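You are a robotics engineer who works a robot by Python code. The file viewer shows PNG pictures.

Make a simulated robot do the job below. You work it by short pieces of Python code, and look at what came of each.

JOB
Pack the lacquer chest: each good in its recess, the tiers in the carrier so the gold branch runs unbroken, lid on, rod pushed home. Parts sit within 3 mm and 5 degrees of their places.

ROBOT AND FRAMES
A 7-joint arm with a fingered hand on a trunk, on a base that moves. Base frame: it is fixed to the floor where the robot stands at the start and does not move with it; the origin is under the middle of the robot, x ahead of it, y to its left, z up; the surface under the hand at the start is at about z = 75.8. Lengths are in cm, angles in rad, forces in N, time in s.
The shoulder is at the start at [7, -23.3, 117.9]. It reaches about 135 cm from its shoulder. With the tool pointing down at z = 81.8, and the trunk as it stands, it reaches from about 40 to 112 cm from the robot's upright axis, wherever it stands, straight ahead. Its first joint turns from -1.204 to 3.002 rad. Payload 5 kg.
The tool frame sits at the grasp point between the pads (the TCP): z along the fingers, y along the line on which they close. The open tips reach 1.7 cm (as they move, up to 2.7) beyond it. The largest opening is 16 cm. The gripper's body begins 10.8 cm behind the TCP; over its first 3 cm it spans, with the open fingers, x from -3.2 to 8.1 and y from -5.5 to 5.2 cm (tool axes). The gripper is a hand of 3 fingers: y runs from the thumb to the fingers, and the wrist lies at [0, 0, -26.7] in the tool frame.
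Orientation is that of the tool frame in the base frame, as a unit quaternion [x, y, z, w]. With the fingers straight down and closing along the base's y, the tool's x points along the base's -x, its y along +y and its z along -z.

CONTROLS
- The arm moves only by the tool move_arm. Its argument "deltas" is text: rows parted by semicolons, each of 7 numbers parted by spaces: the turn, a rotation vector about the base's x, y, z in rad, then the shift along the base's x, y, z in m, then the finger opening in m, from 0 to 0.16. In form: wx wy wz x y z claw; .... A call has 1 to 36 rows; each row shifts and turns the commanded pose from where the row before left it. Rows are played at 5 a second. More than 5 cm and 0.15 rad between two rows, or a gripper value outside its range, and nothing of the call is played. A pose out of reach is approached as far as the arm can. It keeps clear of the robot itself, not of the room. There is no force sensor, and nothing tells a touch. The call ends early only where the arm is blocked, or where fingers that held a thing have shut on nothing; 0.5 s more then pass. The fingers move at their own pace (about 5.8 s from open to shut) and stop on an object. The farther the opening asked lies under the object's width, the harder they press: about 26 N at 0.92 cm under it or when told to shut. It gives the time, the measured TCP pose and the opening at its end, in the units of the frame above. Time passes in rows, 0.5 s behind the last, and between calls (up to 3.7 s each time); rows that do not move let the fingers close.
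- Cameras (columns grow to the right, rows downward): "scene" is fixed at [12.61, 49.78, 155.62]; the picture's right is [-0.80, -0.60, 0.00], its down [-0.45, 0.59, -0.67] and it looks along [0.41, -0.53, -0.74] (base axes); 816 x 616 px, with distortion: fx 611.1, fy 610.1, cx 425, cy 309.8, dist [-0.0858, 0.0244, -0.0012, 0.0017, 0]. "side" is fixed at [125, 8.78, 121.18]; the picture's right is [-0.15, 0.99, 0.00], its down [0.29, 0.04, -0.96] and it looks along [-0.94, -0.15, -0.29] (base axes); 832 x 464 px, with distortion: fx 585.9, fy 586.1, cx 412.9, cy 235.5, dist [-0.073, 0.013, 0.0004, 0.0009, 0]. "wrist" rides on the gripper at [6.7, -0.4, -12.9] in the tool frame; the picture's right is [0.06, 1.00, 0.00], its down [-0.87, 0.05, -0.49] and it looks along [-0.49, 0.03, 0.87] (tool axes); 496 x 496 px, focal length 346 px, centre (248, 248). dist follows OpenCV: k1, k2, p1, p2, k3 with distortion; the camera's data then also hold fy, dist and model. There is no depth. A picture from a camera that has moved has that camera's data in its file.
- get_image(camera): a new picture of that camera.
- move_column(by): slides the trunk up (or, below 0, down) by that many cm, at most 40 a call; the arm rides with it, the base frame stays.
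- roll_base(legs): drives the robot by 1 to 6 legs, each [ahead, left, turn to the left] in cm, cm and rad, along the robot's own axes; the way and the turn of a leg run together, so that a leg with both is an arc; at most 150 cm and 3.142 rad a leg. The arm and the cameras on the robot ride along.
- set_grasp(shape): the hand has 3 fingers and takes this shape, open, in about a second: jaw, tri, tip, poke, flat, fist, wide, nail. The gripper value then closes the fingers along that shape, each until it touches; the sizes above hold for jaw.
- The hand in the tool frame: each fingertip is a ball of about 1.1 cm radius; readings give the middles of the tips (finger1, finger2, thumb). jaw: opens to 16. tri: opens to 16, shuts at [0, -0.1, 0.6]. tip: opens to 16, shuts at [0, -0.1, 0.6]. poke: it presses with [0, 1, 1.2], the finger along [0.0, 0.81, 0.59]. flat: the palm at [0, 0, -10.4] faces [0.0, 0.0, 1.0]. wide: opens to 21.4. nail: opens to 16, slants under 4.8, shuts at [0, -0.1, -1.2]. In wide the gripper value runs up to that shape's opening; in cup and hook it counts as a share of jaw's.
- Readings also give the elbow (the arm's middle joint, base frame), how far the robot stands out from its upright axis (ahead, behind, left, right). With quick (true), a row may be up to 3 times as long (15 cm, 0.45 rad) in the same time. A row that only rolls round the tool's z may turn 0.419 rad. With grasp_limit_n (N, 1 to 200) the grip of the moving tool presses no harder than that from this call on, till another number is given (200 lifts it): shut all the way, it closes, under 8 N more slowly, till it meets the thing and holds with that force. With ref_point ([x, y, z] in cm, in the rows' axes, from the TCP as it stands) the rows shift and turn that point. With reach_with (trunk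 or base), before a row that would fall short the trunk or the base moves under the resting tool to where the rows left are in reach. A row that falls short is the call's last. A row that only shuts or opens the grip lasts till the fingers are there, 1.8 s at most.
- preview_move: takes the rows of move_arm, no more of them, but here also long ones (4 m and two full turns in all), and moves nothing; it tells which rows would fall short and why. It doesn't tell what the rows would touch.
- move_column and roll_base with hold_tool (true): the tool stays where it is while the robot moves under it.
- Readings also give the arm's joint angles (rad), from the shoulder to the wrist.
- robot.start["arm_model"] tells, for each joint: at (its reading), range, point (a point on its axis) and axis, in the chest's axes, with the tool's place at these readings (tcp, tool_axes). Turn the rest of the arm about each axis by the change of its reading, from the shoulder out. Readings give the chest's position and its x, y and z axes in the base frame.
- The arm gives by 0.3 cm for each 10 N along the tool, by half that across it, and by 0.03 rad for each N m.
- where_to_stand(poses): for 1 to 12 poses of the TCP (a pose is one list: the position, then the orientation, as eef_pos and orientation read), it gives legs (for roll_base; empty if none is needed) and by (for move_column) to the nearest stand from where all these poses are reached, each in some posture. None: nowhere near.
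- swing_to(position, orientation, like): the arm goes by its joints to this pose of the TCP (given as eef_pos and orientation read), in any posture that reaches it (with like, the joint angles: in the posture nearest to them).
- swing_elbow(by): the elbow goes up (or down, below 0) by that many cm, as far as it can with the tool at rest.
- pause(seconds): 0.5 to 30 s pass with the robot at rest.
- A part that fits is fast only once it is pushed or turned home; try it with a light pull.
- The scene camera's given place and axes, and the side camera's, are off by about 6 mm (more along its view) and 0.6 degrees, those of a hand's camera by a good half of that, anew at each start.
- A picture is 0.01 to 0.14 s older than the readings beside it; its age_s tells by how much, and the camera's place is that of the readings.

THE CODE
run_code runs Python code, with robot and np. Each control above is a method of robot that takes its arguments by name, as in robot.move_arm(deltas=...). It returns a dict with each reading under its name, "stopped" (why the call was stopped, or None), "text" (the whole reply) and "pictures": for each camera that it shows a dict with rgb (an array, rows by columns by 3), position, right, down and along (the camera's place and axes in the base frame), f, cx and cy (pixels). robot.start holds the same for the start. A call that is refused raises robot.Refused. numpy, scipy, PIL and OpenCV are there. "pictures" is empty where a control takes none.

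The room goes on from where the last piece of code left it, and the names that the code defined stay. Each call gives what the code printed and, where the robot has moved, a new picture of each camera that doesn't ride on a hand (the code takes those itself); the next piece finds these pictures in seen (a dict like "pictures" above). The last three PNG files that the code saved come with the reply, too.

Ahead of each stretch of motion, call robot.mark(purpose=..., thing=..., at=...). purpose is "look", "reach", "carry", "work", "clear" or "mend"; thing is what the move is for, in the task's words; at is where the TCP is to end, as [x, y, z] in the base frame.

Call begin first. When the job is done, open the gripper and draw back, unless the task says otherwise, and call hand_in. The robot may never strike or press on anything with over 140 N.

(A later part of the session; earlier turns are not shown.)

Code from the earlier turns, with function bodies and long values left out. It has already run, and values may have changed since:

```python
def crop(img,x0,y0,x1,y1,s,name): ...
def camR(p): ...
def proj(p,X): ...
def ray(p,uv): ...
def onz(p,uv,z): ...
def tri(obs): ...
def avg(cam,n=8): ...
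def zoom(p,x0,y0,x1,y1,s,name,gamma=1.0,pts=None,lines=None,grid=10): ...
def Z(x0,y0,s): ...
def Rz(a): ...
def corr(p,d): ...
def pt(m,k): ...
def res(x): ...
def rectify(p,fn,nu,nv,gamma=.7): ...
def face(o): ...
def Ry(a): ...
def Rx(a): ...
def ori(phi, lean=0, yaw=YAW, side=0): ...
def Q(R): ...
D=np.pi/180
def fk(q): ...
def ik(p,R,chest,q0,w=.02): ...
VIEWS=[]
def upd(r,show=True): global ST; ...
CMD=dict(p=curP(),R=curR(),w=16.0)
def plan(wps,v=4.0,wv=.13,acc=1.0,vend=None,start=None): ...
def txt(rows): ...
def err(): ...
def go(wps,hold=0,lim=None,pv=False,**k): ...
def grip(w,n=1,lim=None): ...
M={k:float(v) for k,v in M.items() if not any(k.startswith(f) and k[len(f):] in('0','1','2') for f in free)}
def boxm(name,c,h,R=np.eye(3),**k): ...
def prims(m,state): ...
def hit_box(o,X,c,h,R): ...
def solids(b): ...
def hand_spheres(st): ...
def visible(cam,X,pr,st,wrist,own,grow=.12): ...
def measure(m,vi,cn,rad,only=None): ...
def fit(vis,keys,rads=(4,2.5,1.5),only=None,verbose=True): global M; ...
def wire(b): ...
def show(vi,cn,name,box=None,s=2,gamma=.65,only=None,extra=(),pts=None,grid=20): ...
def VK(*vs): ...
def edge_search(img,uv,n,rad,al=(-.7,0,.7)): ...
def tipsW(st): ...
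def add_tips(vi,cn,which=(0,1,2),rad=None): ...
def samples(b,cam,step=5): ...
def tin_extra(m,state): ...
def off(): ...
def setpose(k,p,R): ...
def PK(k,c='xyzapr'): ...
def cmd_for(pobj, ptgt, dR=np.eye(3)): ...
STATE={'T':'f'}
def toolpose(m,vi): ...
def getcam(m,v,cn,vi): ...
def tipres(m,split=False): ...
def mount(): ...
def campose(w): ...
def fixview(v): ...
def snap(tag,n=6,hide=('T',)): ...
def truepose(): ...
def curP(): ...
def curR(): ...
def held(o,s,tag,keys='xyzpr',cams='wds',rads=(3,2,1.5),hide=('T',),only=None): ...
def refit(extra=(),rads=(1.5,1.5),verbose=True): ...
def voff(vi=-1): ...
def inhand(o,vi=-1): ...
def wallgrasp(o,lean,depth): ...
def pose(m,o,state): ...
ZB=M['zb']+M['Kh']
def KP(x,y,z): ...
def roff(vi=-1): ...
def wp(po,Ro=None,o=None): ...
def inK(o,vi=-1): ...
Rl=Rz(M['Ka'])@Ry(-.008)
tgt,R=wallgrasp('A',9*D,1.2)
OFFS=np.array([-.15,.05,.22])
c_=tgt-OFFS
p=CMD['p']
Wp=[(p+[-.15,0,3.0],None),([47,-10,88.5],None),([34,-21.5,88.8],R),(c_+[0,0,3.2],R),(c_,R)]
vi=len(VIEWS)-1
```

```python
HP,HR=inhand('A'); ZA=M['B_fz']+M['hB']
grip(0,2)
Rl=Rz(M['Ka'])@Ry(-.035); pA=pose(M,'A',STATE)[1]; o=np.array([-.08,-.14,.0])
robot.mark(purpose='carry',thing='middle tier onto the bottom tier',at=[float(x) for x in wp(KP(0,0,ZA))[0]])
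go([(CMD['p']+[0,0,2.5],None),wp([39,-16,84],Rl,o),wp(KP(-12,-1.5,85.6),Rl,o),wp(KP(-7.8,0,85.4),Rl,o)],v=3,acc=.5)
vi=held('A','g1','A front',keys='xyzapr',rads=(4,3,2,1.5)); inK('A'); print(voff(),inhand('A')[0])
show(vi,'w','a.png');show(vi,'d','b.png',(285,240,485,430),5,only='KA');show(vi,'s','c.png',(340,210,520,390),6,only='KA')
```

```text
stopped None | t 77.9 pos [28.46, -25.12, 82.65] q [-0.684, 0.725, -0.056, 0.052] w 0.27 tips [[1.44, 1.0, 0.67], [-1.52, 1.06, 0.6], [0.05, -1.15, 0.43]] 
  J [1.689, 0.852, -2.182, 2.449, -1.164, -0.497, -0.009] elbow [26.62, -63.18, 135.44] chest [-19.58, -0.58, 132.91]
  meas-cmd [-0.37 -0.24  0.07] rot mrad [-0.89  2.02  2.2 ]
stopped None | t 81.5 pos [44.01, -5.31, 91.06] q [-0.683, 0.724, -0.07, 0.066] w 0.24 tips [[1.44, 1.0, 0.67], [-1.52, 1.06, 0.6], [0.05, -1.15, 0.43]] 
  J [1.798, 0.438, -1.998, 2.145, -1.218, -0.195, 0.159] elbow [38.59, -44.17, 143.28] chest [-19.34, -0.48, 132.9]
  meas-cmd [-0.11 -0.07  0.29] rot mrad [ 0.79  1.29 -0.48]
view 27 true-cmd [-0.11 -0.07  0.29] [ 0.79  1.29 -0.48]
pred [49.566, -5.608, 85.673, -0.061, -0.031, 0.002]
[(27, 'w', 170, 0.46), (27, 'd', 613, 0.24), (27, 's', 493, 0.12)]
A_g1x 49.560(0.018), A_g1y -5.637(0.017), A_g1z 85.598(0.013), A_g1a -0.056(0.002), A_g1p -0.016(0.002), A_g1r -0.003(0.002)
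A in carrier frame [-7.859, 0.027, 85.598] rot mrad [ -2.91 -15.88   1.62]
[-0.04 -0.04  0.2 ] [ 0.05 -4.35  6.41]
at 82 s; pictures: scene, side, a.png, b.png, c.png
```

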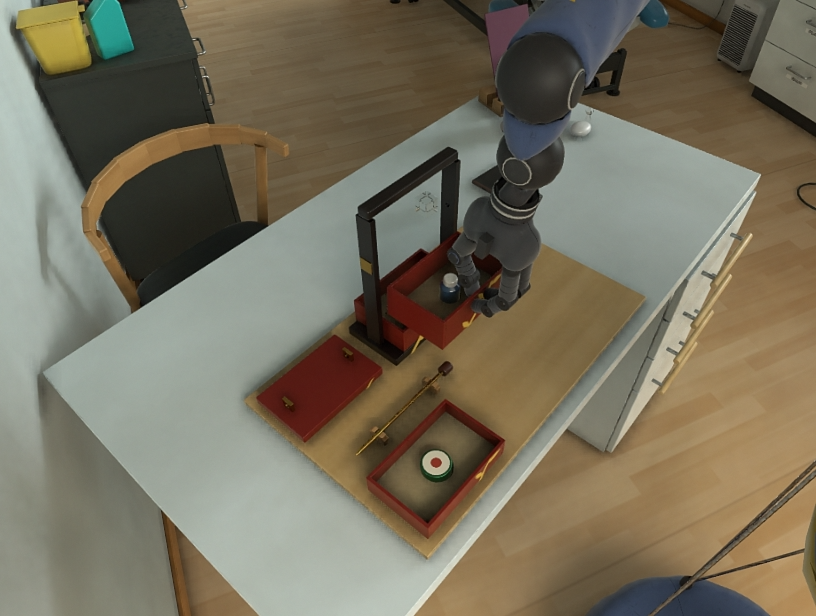

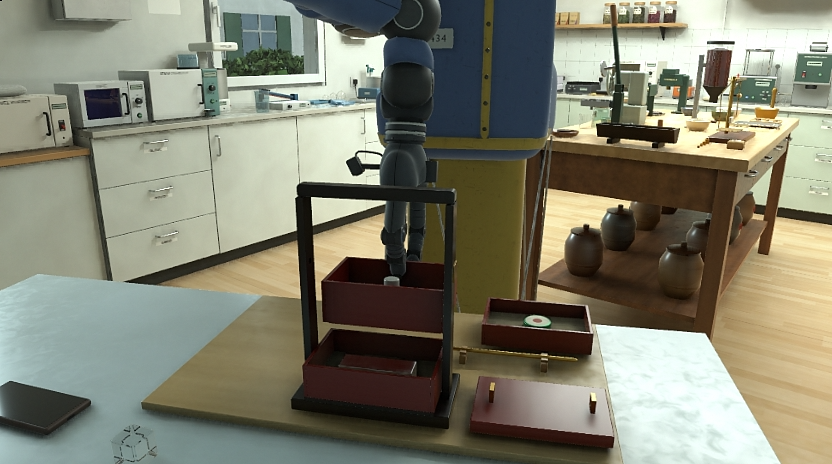

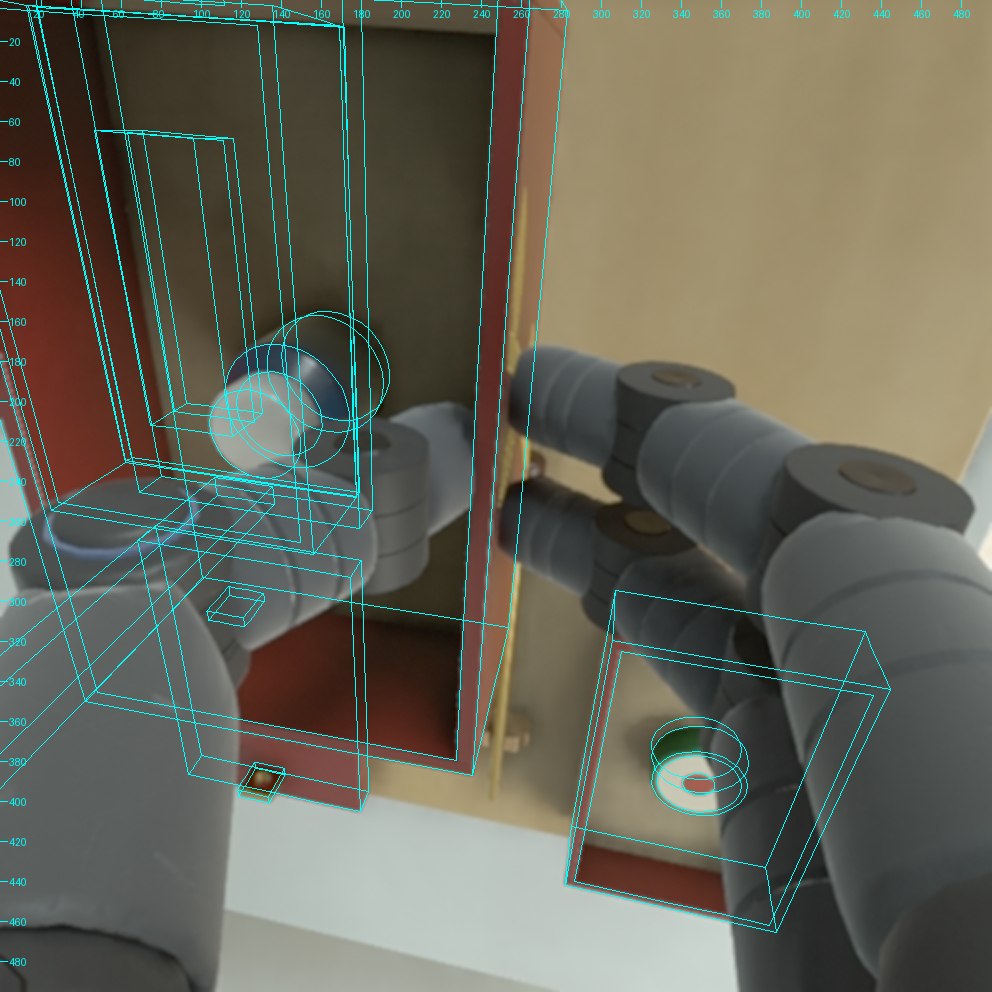

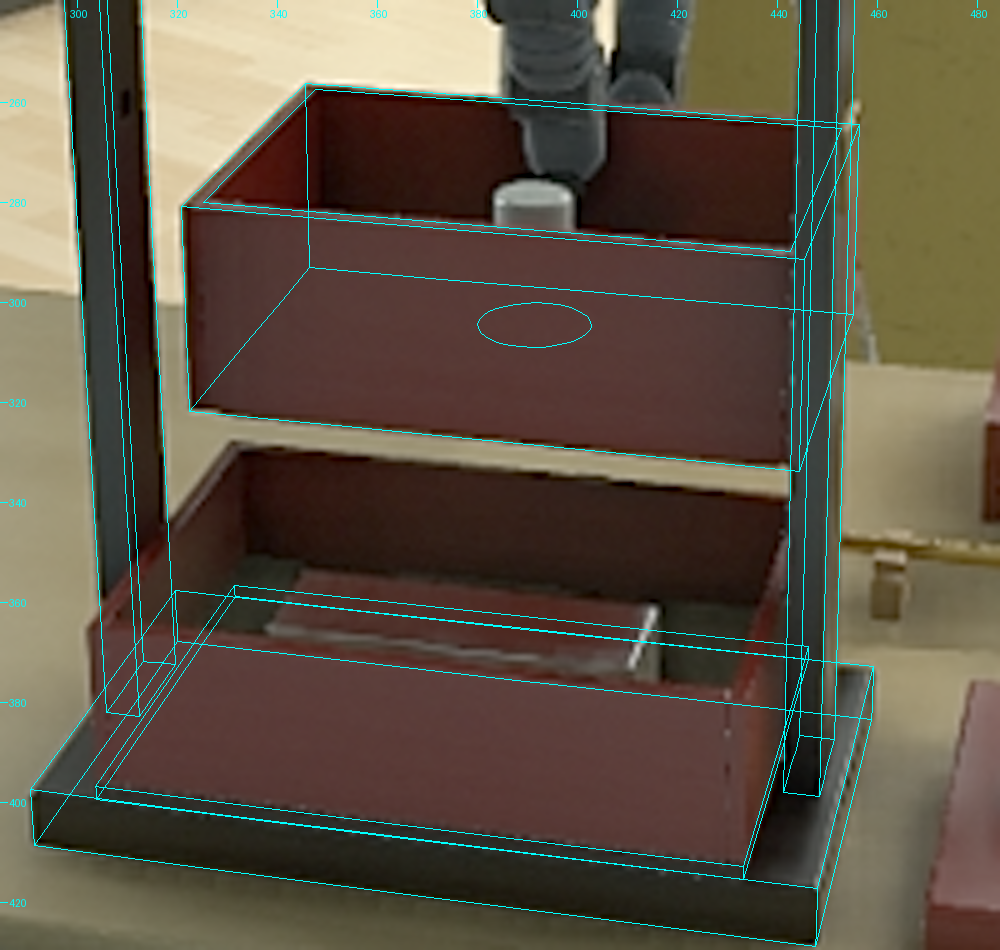

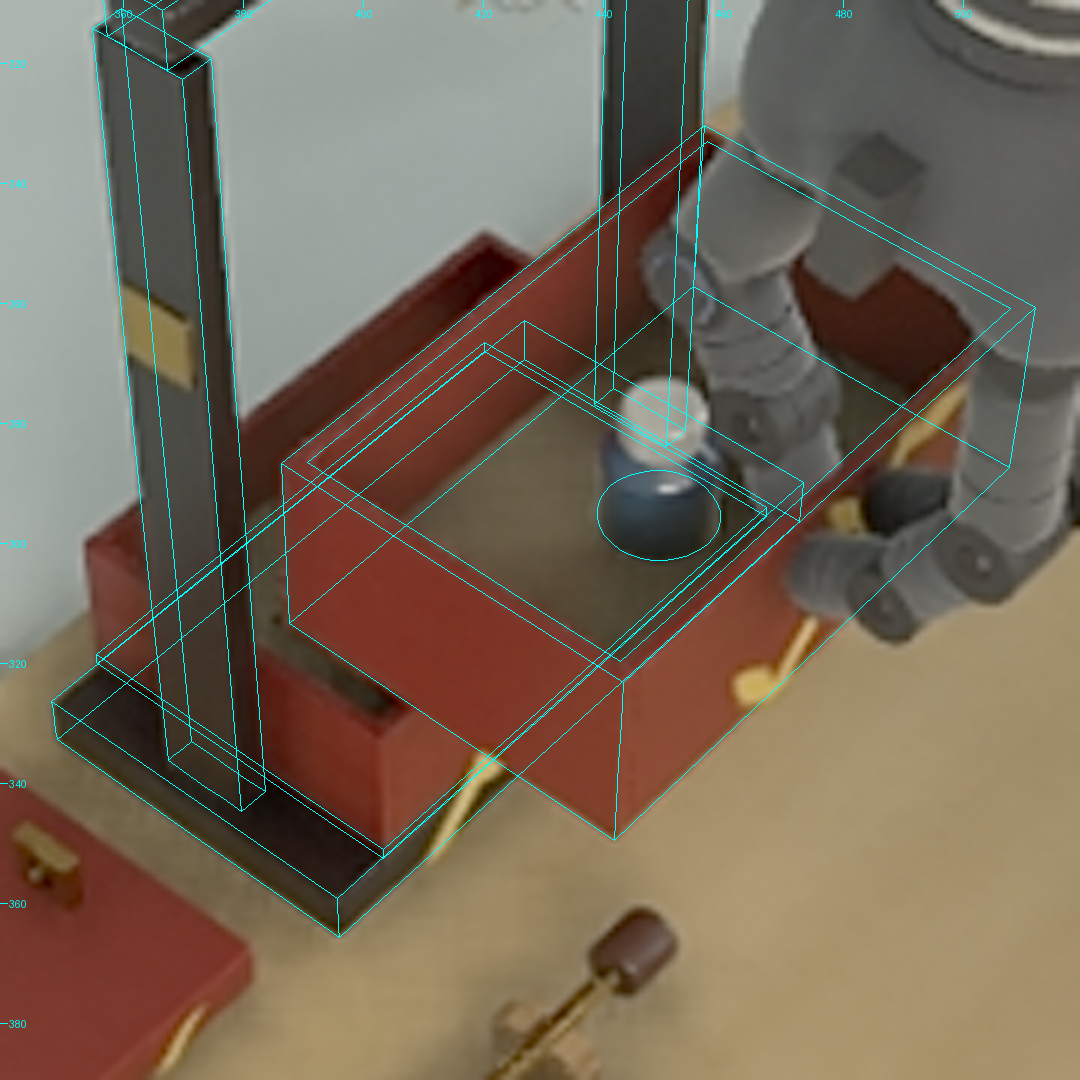

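```python
HP,HR=inhand('A'); Rl=Rz(M['Ka'])@Ry(-.003); o=np.array([-.07,-.1,.18])
go([wp(KP(-5,0,85.4),Rl,o),wp(KP(-.8,0,84.75),Rl,o),wp(KP(-.02,.01,84.15),Rl,o)],v=1.6,acc=.5)
vi=held('A','g2','A above',keys='xyzapr'); inK('A'); print(voff(),inhand('A')[0],ZA)
show(vi,'d','b.png',(285,260,485,430),6,only='AB');show(vi,'s','c.png',(340,210,500,370),7,only='AB')
```

```text
stopped None | t 83.7 pos [51.98, -5.77, 89.68] q [-0.683, 0.725, -0.065, 0.062] w 0.24 tips [[1.44, 1.0, 0.67], [-1.52, 1.06, 0.6], [0.05, -1.15, 0.43]] 
  J [1.773, 0.438, -2.007, 1.958, -1.176, -0.143, -0.023] elbow [38.96, -43.72, 141.83] chest [-19.3, -0.48, 132.9]
  meas-cmd [ 0.01 -0.25  0.28] rot mrad [-0.15 -0.55 -0.69]
view 28 true-cmd [ 0.01 -0.25  0.28] [-0.15 -0.55 -0.69]
pred [57.488, -6.282, 84.278, -0.06, -0.007, -0.002]
[(28, 'w', 178, 0.46), (28, 'd', 537, 0.24), (28, 's', 451, 0.11)]
A_g2x 57.384(0.014), A_g2y -6.081(0.014), A_g2z 84.017(0.012), A_g2a -0.056(0.002), A_g2p -0.002(0.002), A_g2r -0.001(0.002)
A in carrier frame [-0.024, 0.036, 84.017] rot mrad [-1.02 -2.39  1.94]
[-0.09 -0.1   0.07] [ 0.03 -4.33  6.46] 83.30871684922539
at 84 s; pictures: scene, side, b.png, c.png
```

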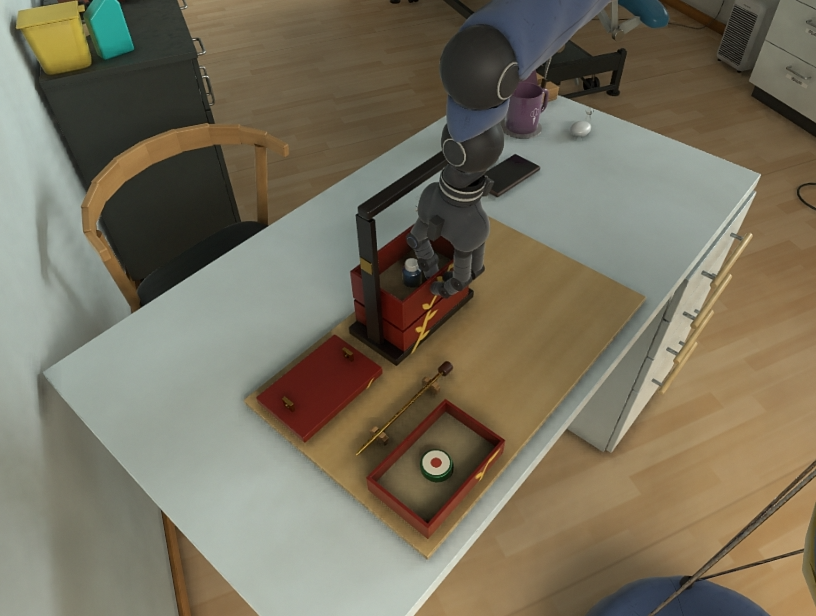

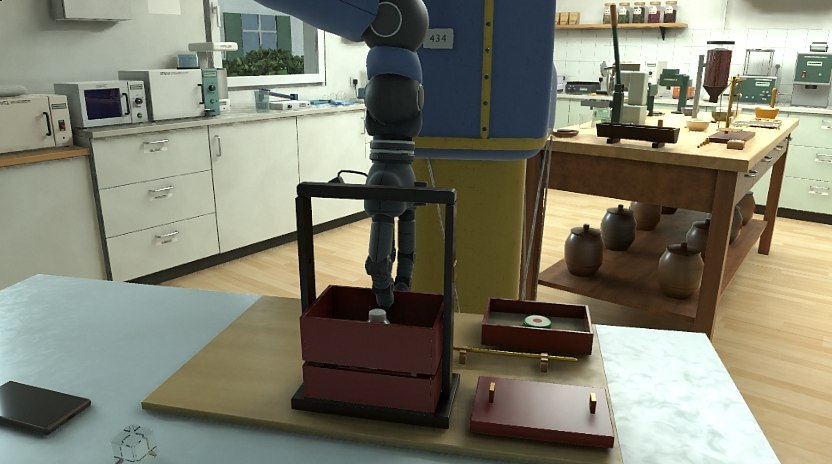

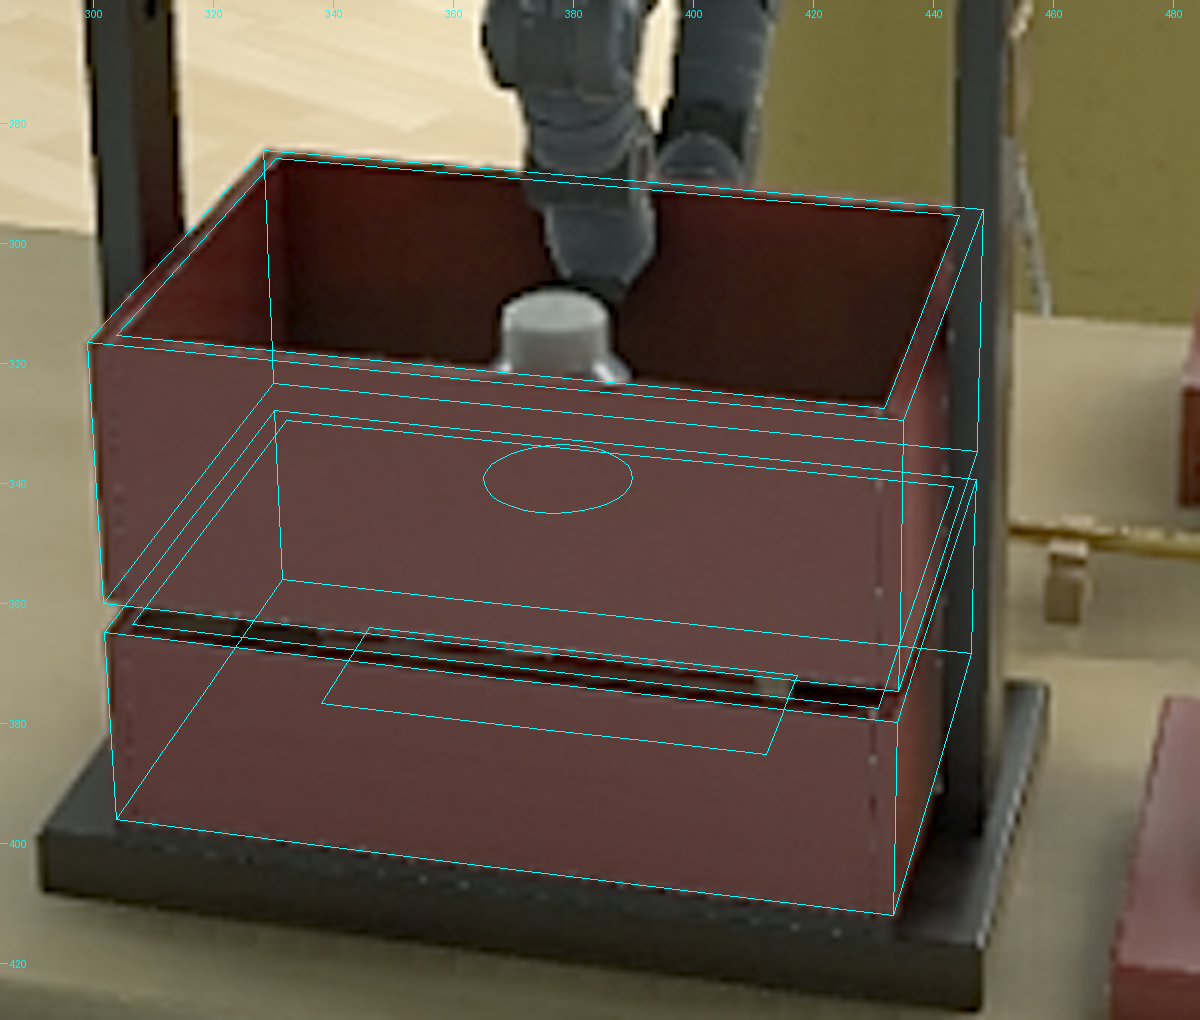

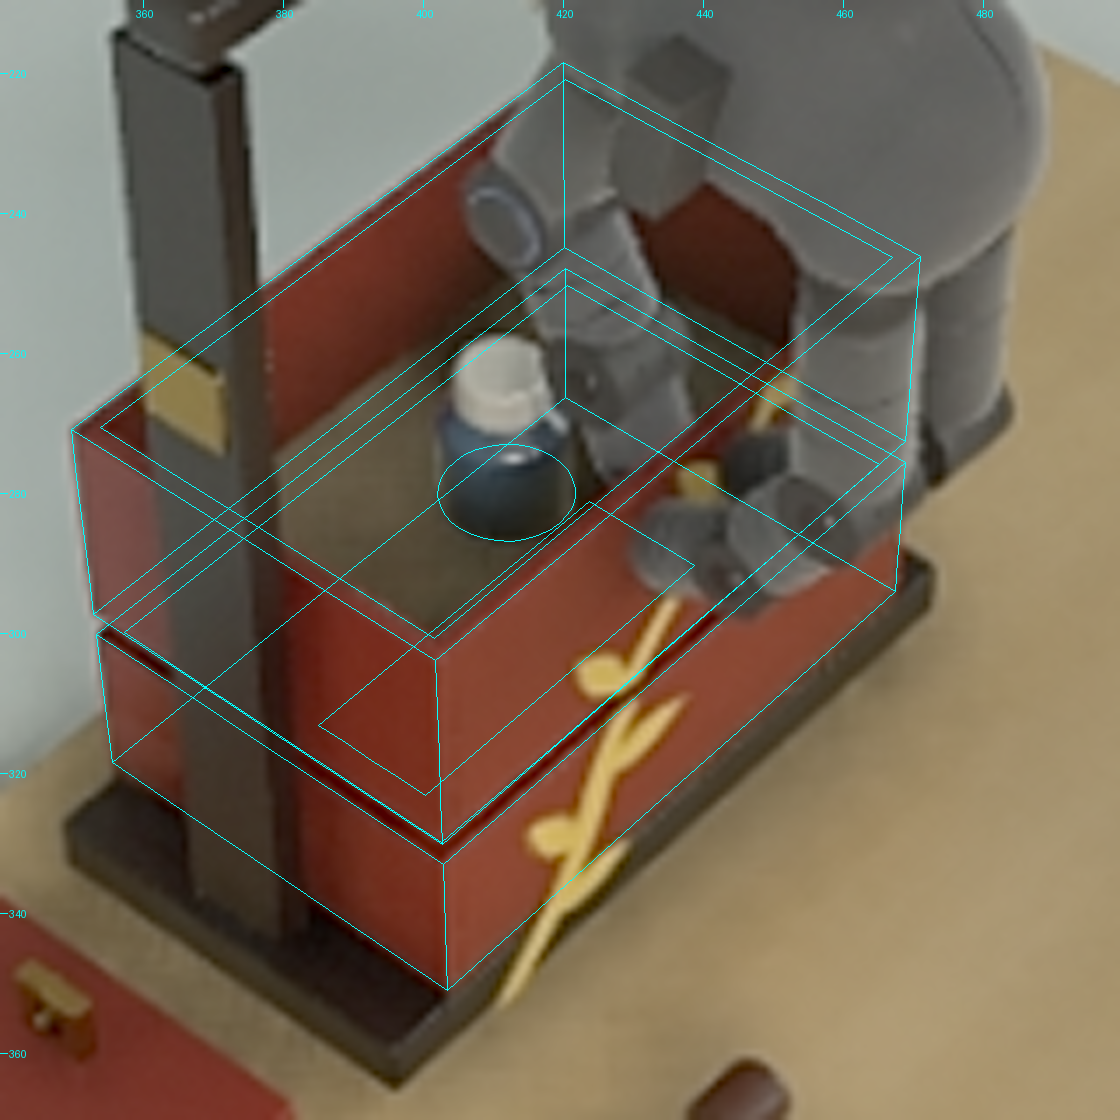

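```python
HP,HR=inhand('A'); p=CMD['p']
go([(p+[0,-.01,-.8],None)],v=.5,acc=.25)
vi=held('A','g3','A down',keys='xyzapr'); inK('A'); print(voff(),inhand('A')[0],ZA)
zoom(VIEWS[vi]['d'],285,260,485,430,6,'b.png',.5);zoom(VIEWS[vi]['s'],340,130,500,370,5,'c.png',.55)
```

```text
stopped None | t 84.9 pos [51.94, -5.69, 89.1] q [-0.683, 0.725, -0.065, 0.061] w 0.26 tips [[1.44, 1.0, 0.67], [-1.52, 1.06, 0.6], [0.05, -1.15, 0.43]] 
  J [1.763, 0.436, -2.011, 1.953, -1.173, -0.154, -0.023] elbow [38.54, -43.69, 141.16] chest [-19.33, -0.5, 132.9]
  meas-cmd [-0.08 -0.15  0.42] rot mrad [-1.99 -1.82  0.67]
view 29 true-cmd [-0.08 -0.15  0.42] [-1.99 -1.82  0.67]
pred [57.394, -6.169, 83.567, -0.058, -0.004, -0.002]
[(29, 'w', 172, 0.44), (29, 'd', 505, 0.23), (29, 's', 438, 0.12)]
A_g3x 57.417(0.019), A_g3y -6.046(0.015), A_g3z 83.355(0.014), A_g3a -0.053(0.003), A_g3p -0.003(0.003), A_g3r -0.002(0.002)
A in carrier frame [0.008, 0.073, 83.355] rot mrad [-2.45 -2.75  4.46]
[-0.09 -0.03  0.24] [ 0.03 -4.34  6.5 ] 83.30871684922539
at 85 s; pictures: scene, side, b.png, c.png
```

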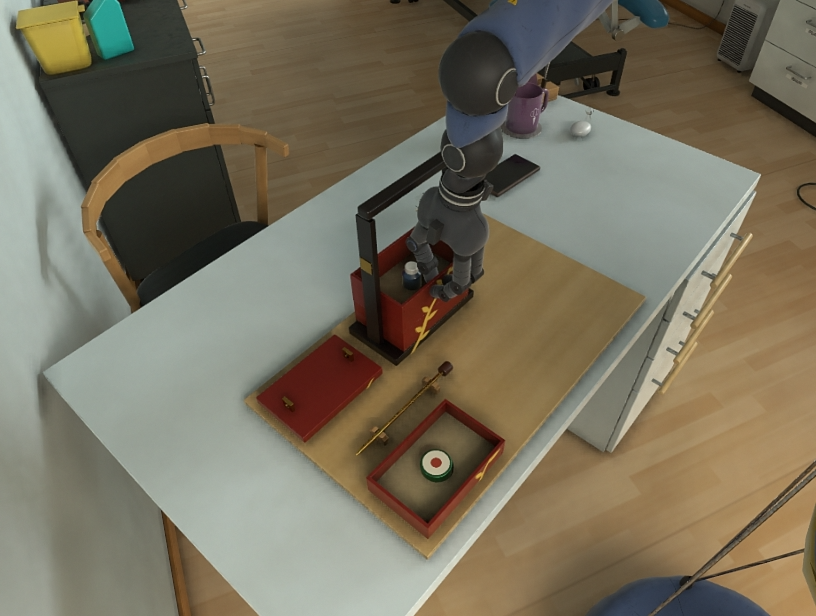

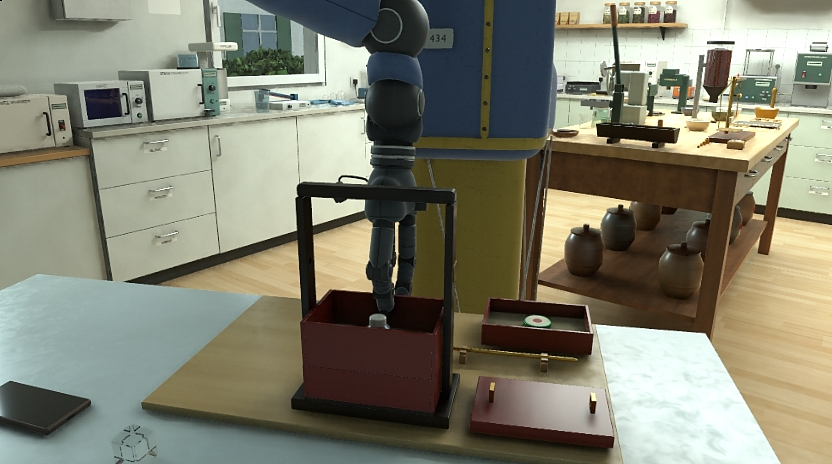

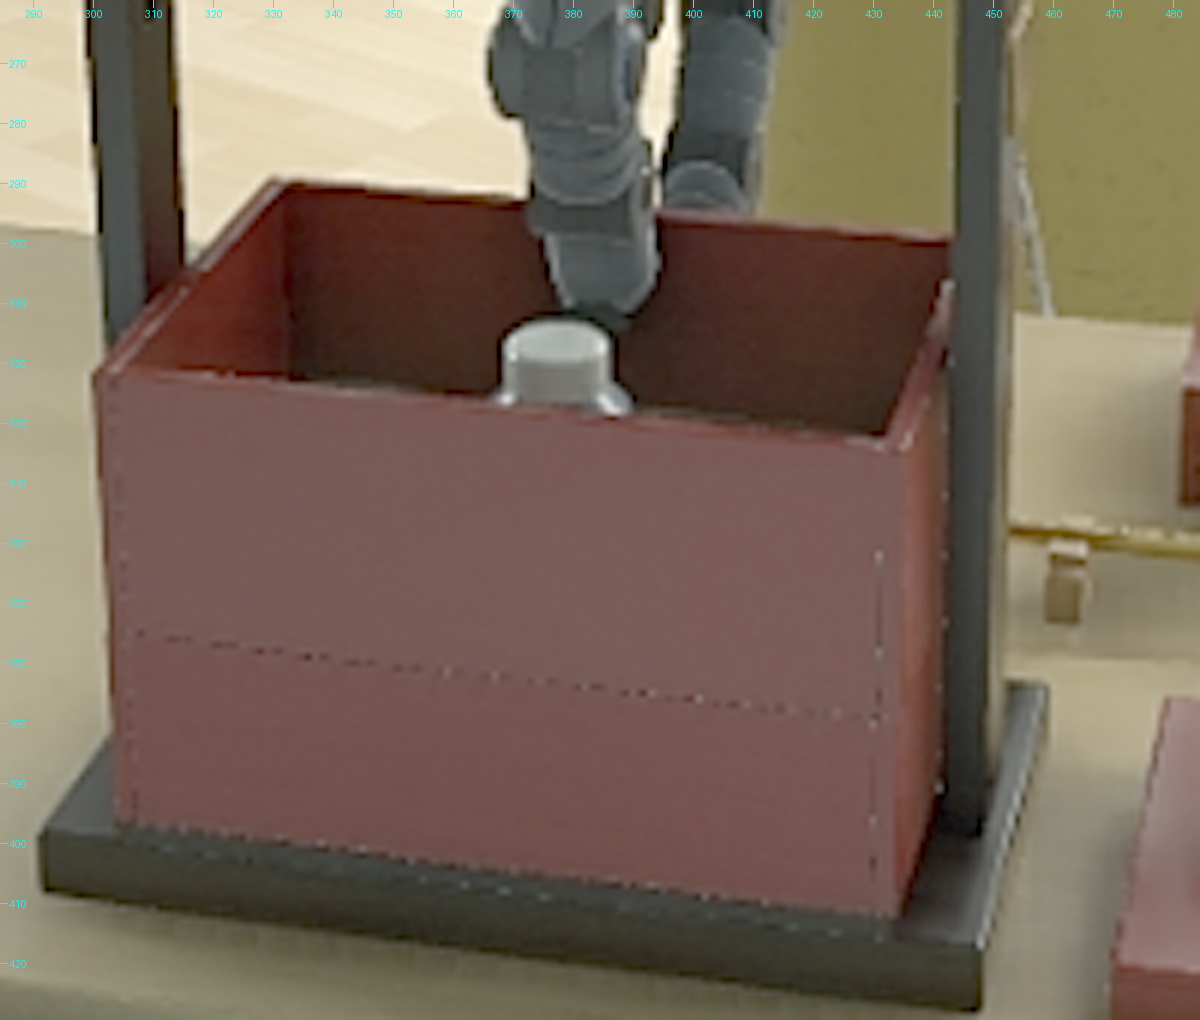

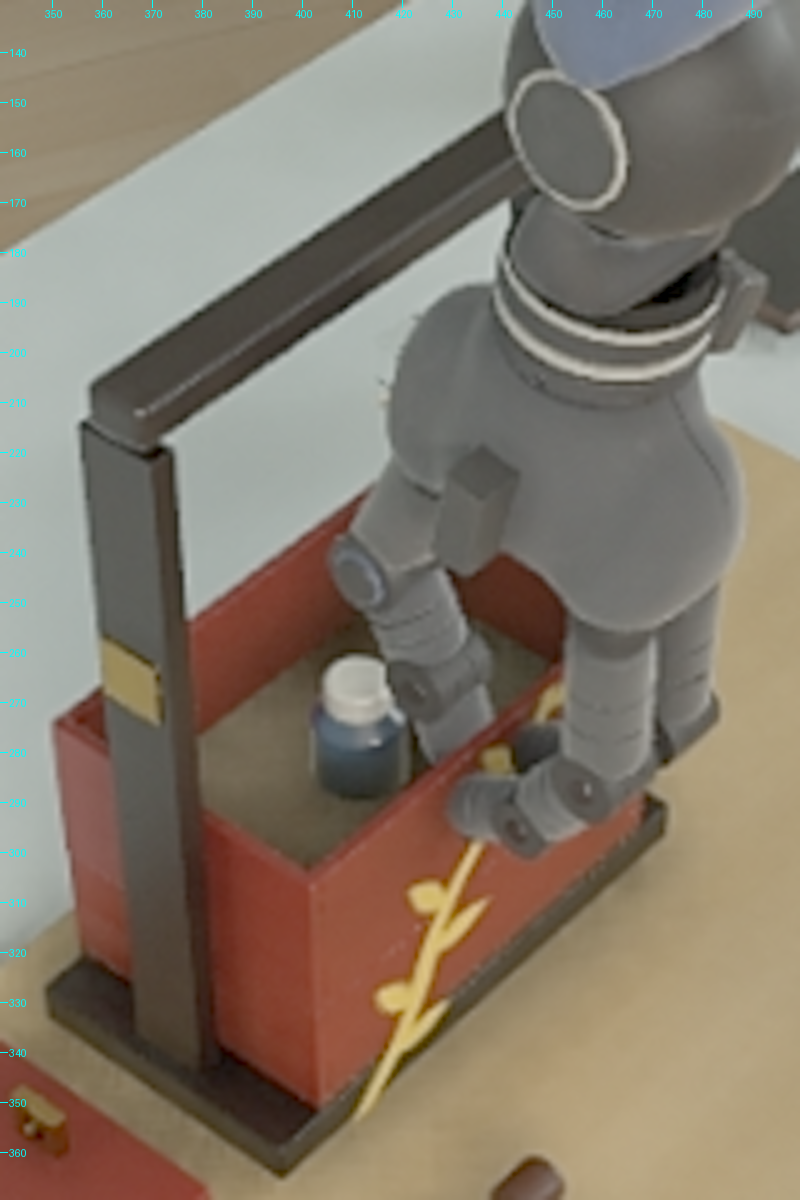

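```python
robot.mark(purpose='clear',thing='middle tier',at=[51.6,-5.8,92.2])
grip(1.6)
tgt,R=wallgrasp('C',11*D,1.0); OFFS=np.array([-.17,.05,.2]); c_=tgt-OFFS+[-.2,0,0]; print(tgt); p=CMD['p']
Wp=[(p+[-.15,0,3.0],ori(90*D,13*D)),([46,-2,93],ori(90*D,13*D),1.3),([34.5,12,88.5],R),(c_+[0,0,3.2],R),(c_,R)]
go(Wp,pv=True,acc=.7,vend=.5)
robot.mark(purpose='reach',thing='top tier (with the tin)',at=[float(x) for x in tgt])
go(Wp,acc=.7,vend=.45)
STATE['A']='f'; setpose('A_f',*pose(M,'A',{'A':'g3'})[::-1])
STATE['C']='r1'; setpose('C_r1',*pose(M,'C',{})[::-1])
v=snap('C pre'); vi=len(VIEWS)-1; fit([(vi,c) for c in 'wds'],VK(vi)+PK('A_f')+PK('C_r1','xya'),rads=(3,2,1.5)); print(toolpose(M,vi)[0]-tgt, voff()); inK('A'); show(-1,'w','c.png')
def tool_on_x(vi,cn,uv,x):
    cam=getcam(M,VIEWS[vi],cn,vi);p,R,_=toolpose(M,vi);o=R.T@(cam['position']-p);d=R.T@ray(cam,uv);return o+d*(x-o[0])/d[0]
print(tool_on_x(5,'d',(500,252.5),-1.5),tool_on_x(21,'w',(65,262),1.5),tool_on_x(20,'w',(33,262),1.5),tool_on_x(5,'w',(10,262),1.5))
```

```text
stopped None | t 86.1 pos [51.94, -5.66, 89.05] q [-0.683, 0.725, -0.065, 0.062] w 1.73 tips [[1.5, 1.81, 0.66], [-1.45, 1.79, 0.56], [-0.03, -2.0, 0.56]] 
  J [1.761, 0.436, -2.011, 1.951, -1.171, -0.154, -0.024] elbow [39.02, -43.85, 141.44] chest [-19.33, -0.48, 132.9]
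  meas-cmd [-0.02 -0.04  0.19] rot mrad [-1.97 -1.39  0.47]
[30.75 16.22 80.51]
17 every row is in reach
fingertips at the last pose, as now bent (base frame): [[28.9, 14.8, 79.5], [29.1, 17.8, 79.5], [32.7, 16.0, 80.3]]
stopped None | t 90.0 pos [30.67, 16.16, 80.49] q [-0.682, 0.725, -0.071, 0.066] w 1.23 tips [[1.5, 1.68, 0.71], [-1.55, 1.67, 0.59], [0.05, -1.83, 0.51]] 
  J [1.658, -0.079, -2.053, 2.044, -1.206, -0.3, 0.585] elbow [42.78, -15.22, 136.06] chest [-19.43, -0.26, 132.71]
  meas-cmd [-0.03 -0.19  0.07] rot mrad [-3.19 -1.07 -4.48]
view 30 true-cmd [-0.03 -0.19  0.07] [-3.19 -1.07 -4.48]
[(30, 'w', 103, 0.22), (30, 'd', 491, 0.22), (30, 's', 438, 0.11)]
A_fx 57.409(0.020), A_fy -6.017(0.016), A_fz 83.333(0.013), A_fa -0.060(0.003), A_fp -0.002(0.003), A_fr -0.000(0.002), C_r1x 36.044(0.010), C_r1y 15.904(0.009), C_r1a -0.057(0.002)
[-0.09  0.04 -0.03] [-0.06  0.09  0.17]
A in carrier frame [-0.002, 0.102, 83.333] rot mrad [-0.28 -2.4  -2.09]
[-1.5  -6.12 -5.37] [ 1.5  -4.92 -5.11] [ 1.5  -5.69 -5.2 ] [ 1.5  -6.24 -5.26]
at 90 s; pictures: scene, side, c.png
```

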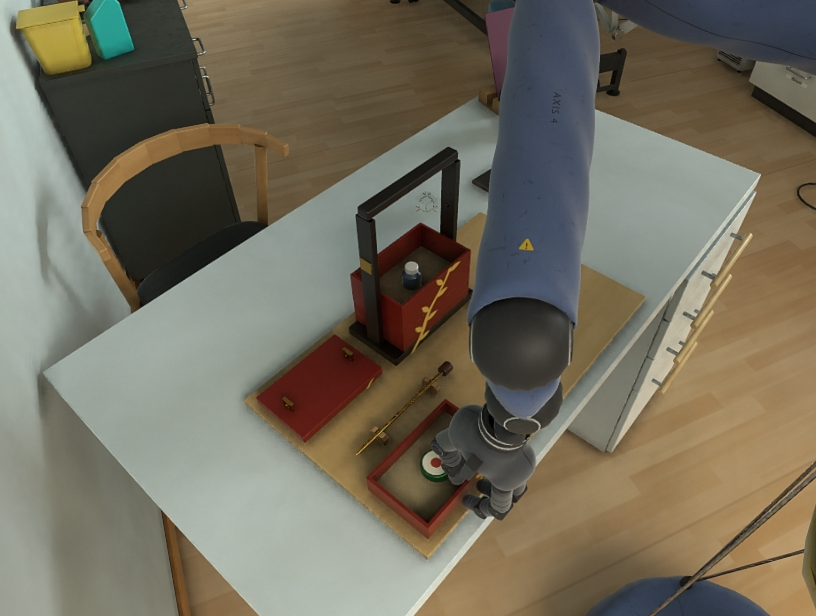

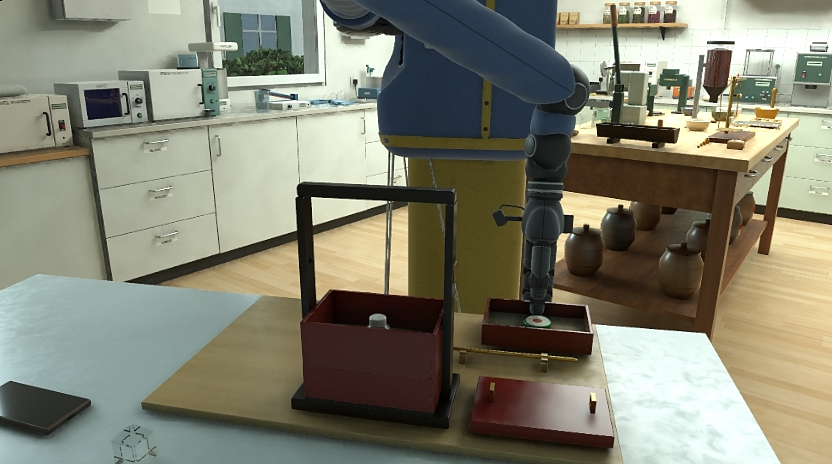

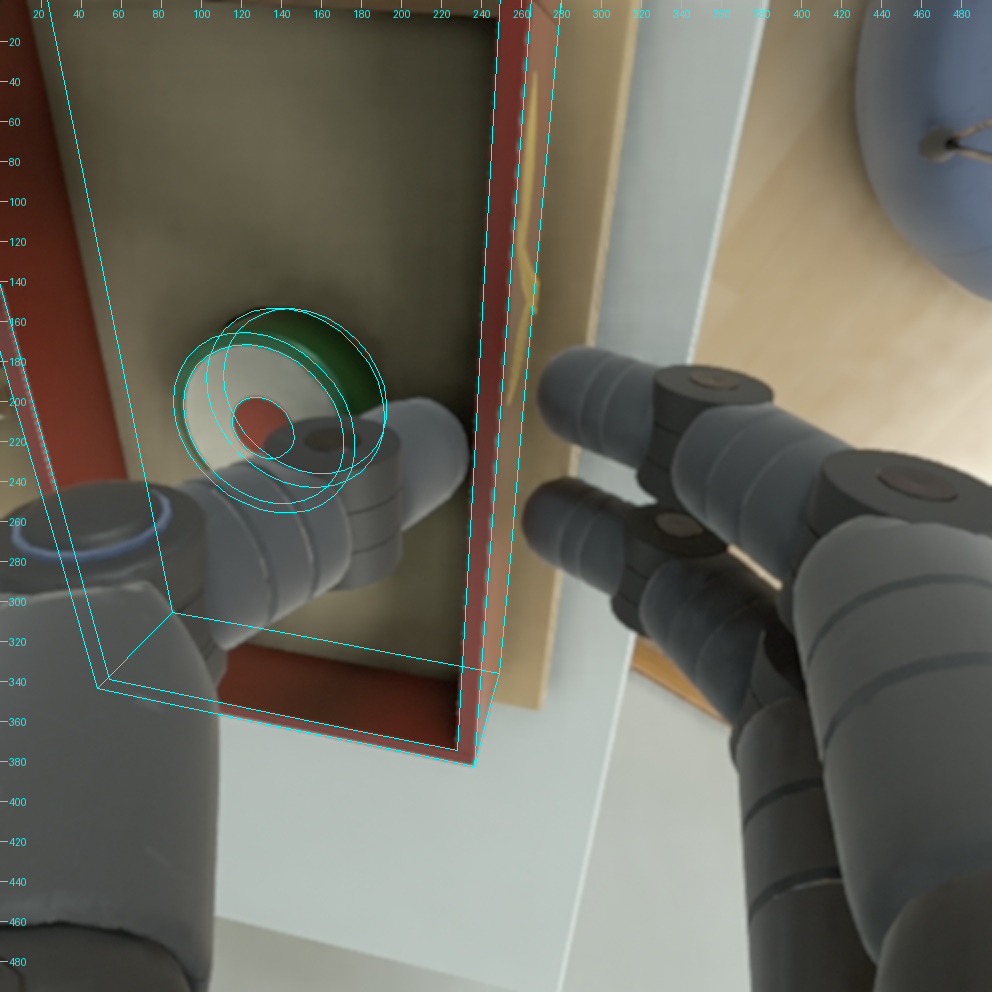

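```python
HP,HR=inhand('C'); ZC=M['A_fz']+M['hA']
grip(0,2)
Rl=Rz(M['Ka'])@Ry(-.012); o=np.array([-.06,-.1,.15])
robot.mark(purpose='carry',thing='top tier onto the middle tier',at=[float(x) for x in wp(KP(0,0,ZC))[0]])
go([(CMD['p']+[0,0,3],None),wp([38.5,8,87.5],Rl,o),wp(KP(-14,2.5,91.4),Rl,o),wp(KP(-7.8,0.05,91.1),Rl,o)],v=3,acc=.5)
vi=held('C','g1','C front',keys='xyzapr',rads=(4,3,2,1.5)); inK('C'); print(voff(),inhand('C')[0], 'lean',np.degrees(np.arcsin(toolpose(M,vi)[1][0,2])))
show(vi,'w','a.png',only='CTL');show(vi,'d','b.png',(285,200,485,390),5,only='CA');show(vi,'s','c.png',(340,190,520,370),6,only='CA')
```

```text
stopped None | t 91.4 pos [30.61, 16.07, 80.4] q [-0.682, 0.725, -0.07, 0.066] w 0.15 tips [[1.46, 1.04, 0.54], [-1.48, 1.04, 0.61], [-0.03, -1.24, 0.41]] 
  J [1.658, -0.077, -2.053, 2.044, -1.204, -0.3, 0.585] elbow [42.86, -15.32, 136.11] chest [-19.43, -0.26, 132.71]
  meas-cmd [-0.18 -0.2   0.05] rot mrad [-2.75  0.97 -4.64]
stopped None | t 95.4 pos [44.31, -5.28, 94.66] q [-0.682, 0.724, -0.075, 0.07] w 0.15 tips [[1.46, 1.04, 0.54], [-1.46, 1.06, 0.59], [-0.03, -1.24, 0.41]] 
  J [1.888, 0.424, -2.026, 2.171, -1.189, -0.143, 0.187] elbow [37.49, -43.41, 147.51] chest [-19.5, -0.42, 132.88]
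  meas-cmd [ 0.07 -0.21  0.27] rot mrad [-0.35 -1.48 -2.86]
view 31 true-cmd [ 0.07 -0.21  0.27] [-0.35 -1.48 -2.86]
pred [49.747, -5.734, 91.223, -0.058, -0.012, -0.0]
[(31, 'w', 103, 0.17), (31, 'd', 495, 0.22), (31, 's', 350, 0.14)]
C_g1x 49.625(0.015), C_g1y -5.488(0.013), C_g1z 91.383(0.009), C_g1a -0.048(0.002), C_g1p -0.027(0.003), C_g1r -0.001(0.002)
C in carrier frame [-7.804, 0.18, 91.383] rot mrad [ -0.61 -26.67   9.49]
[-0.03 -0.04  0.23] [-0.03 -4.64  4.22] lean 11.766274963818768
at 95 s; pictures: scene, side, a.png, b.png, c.png
```

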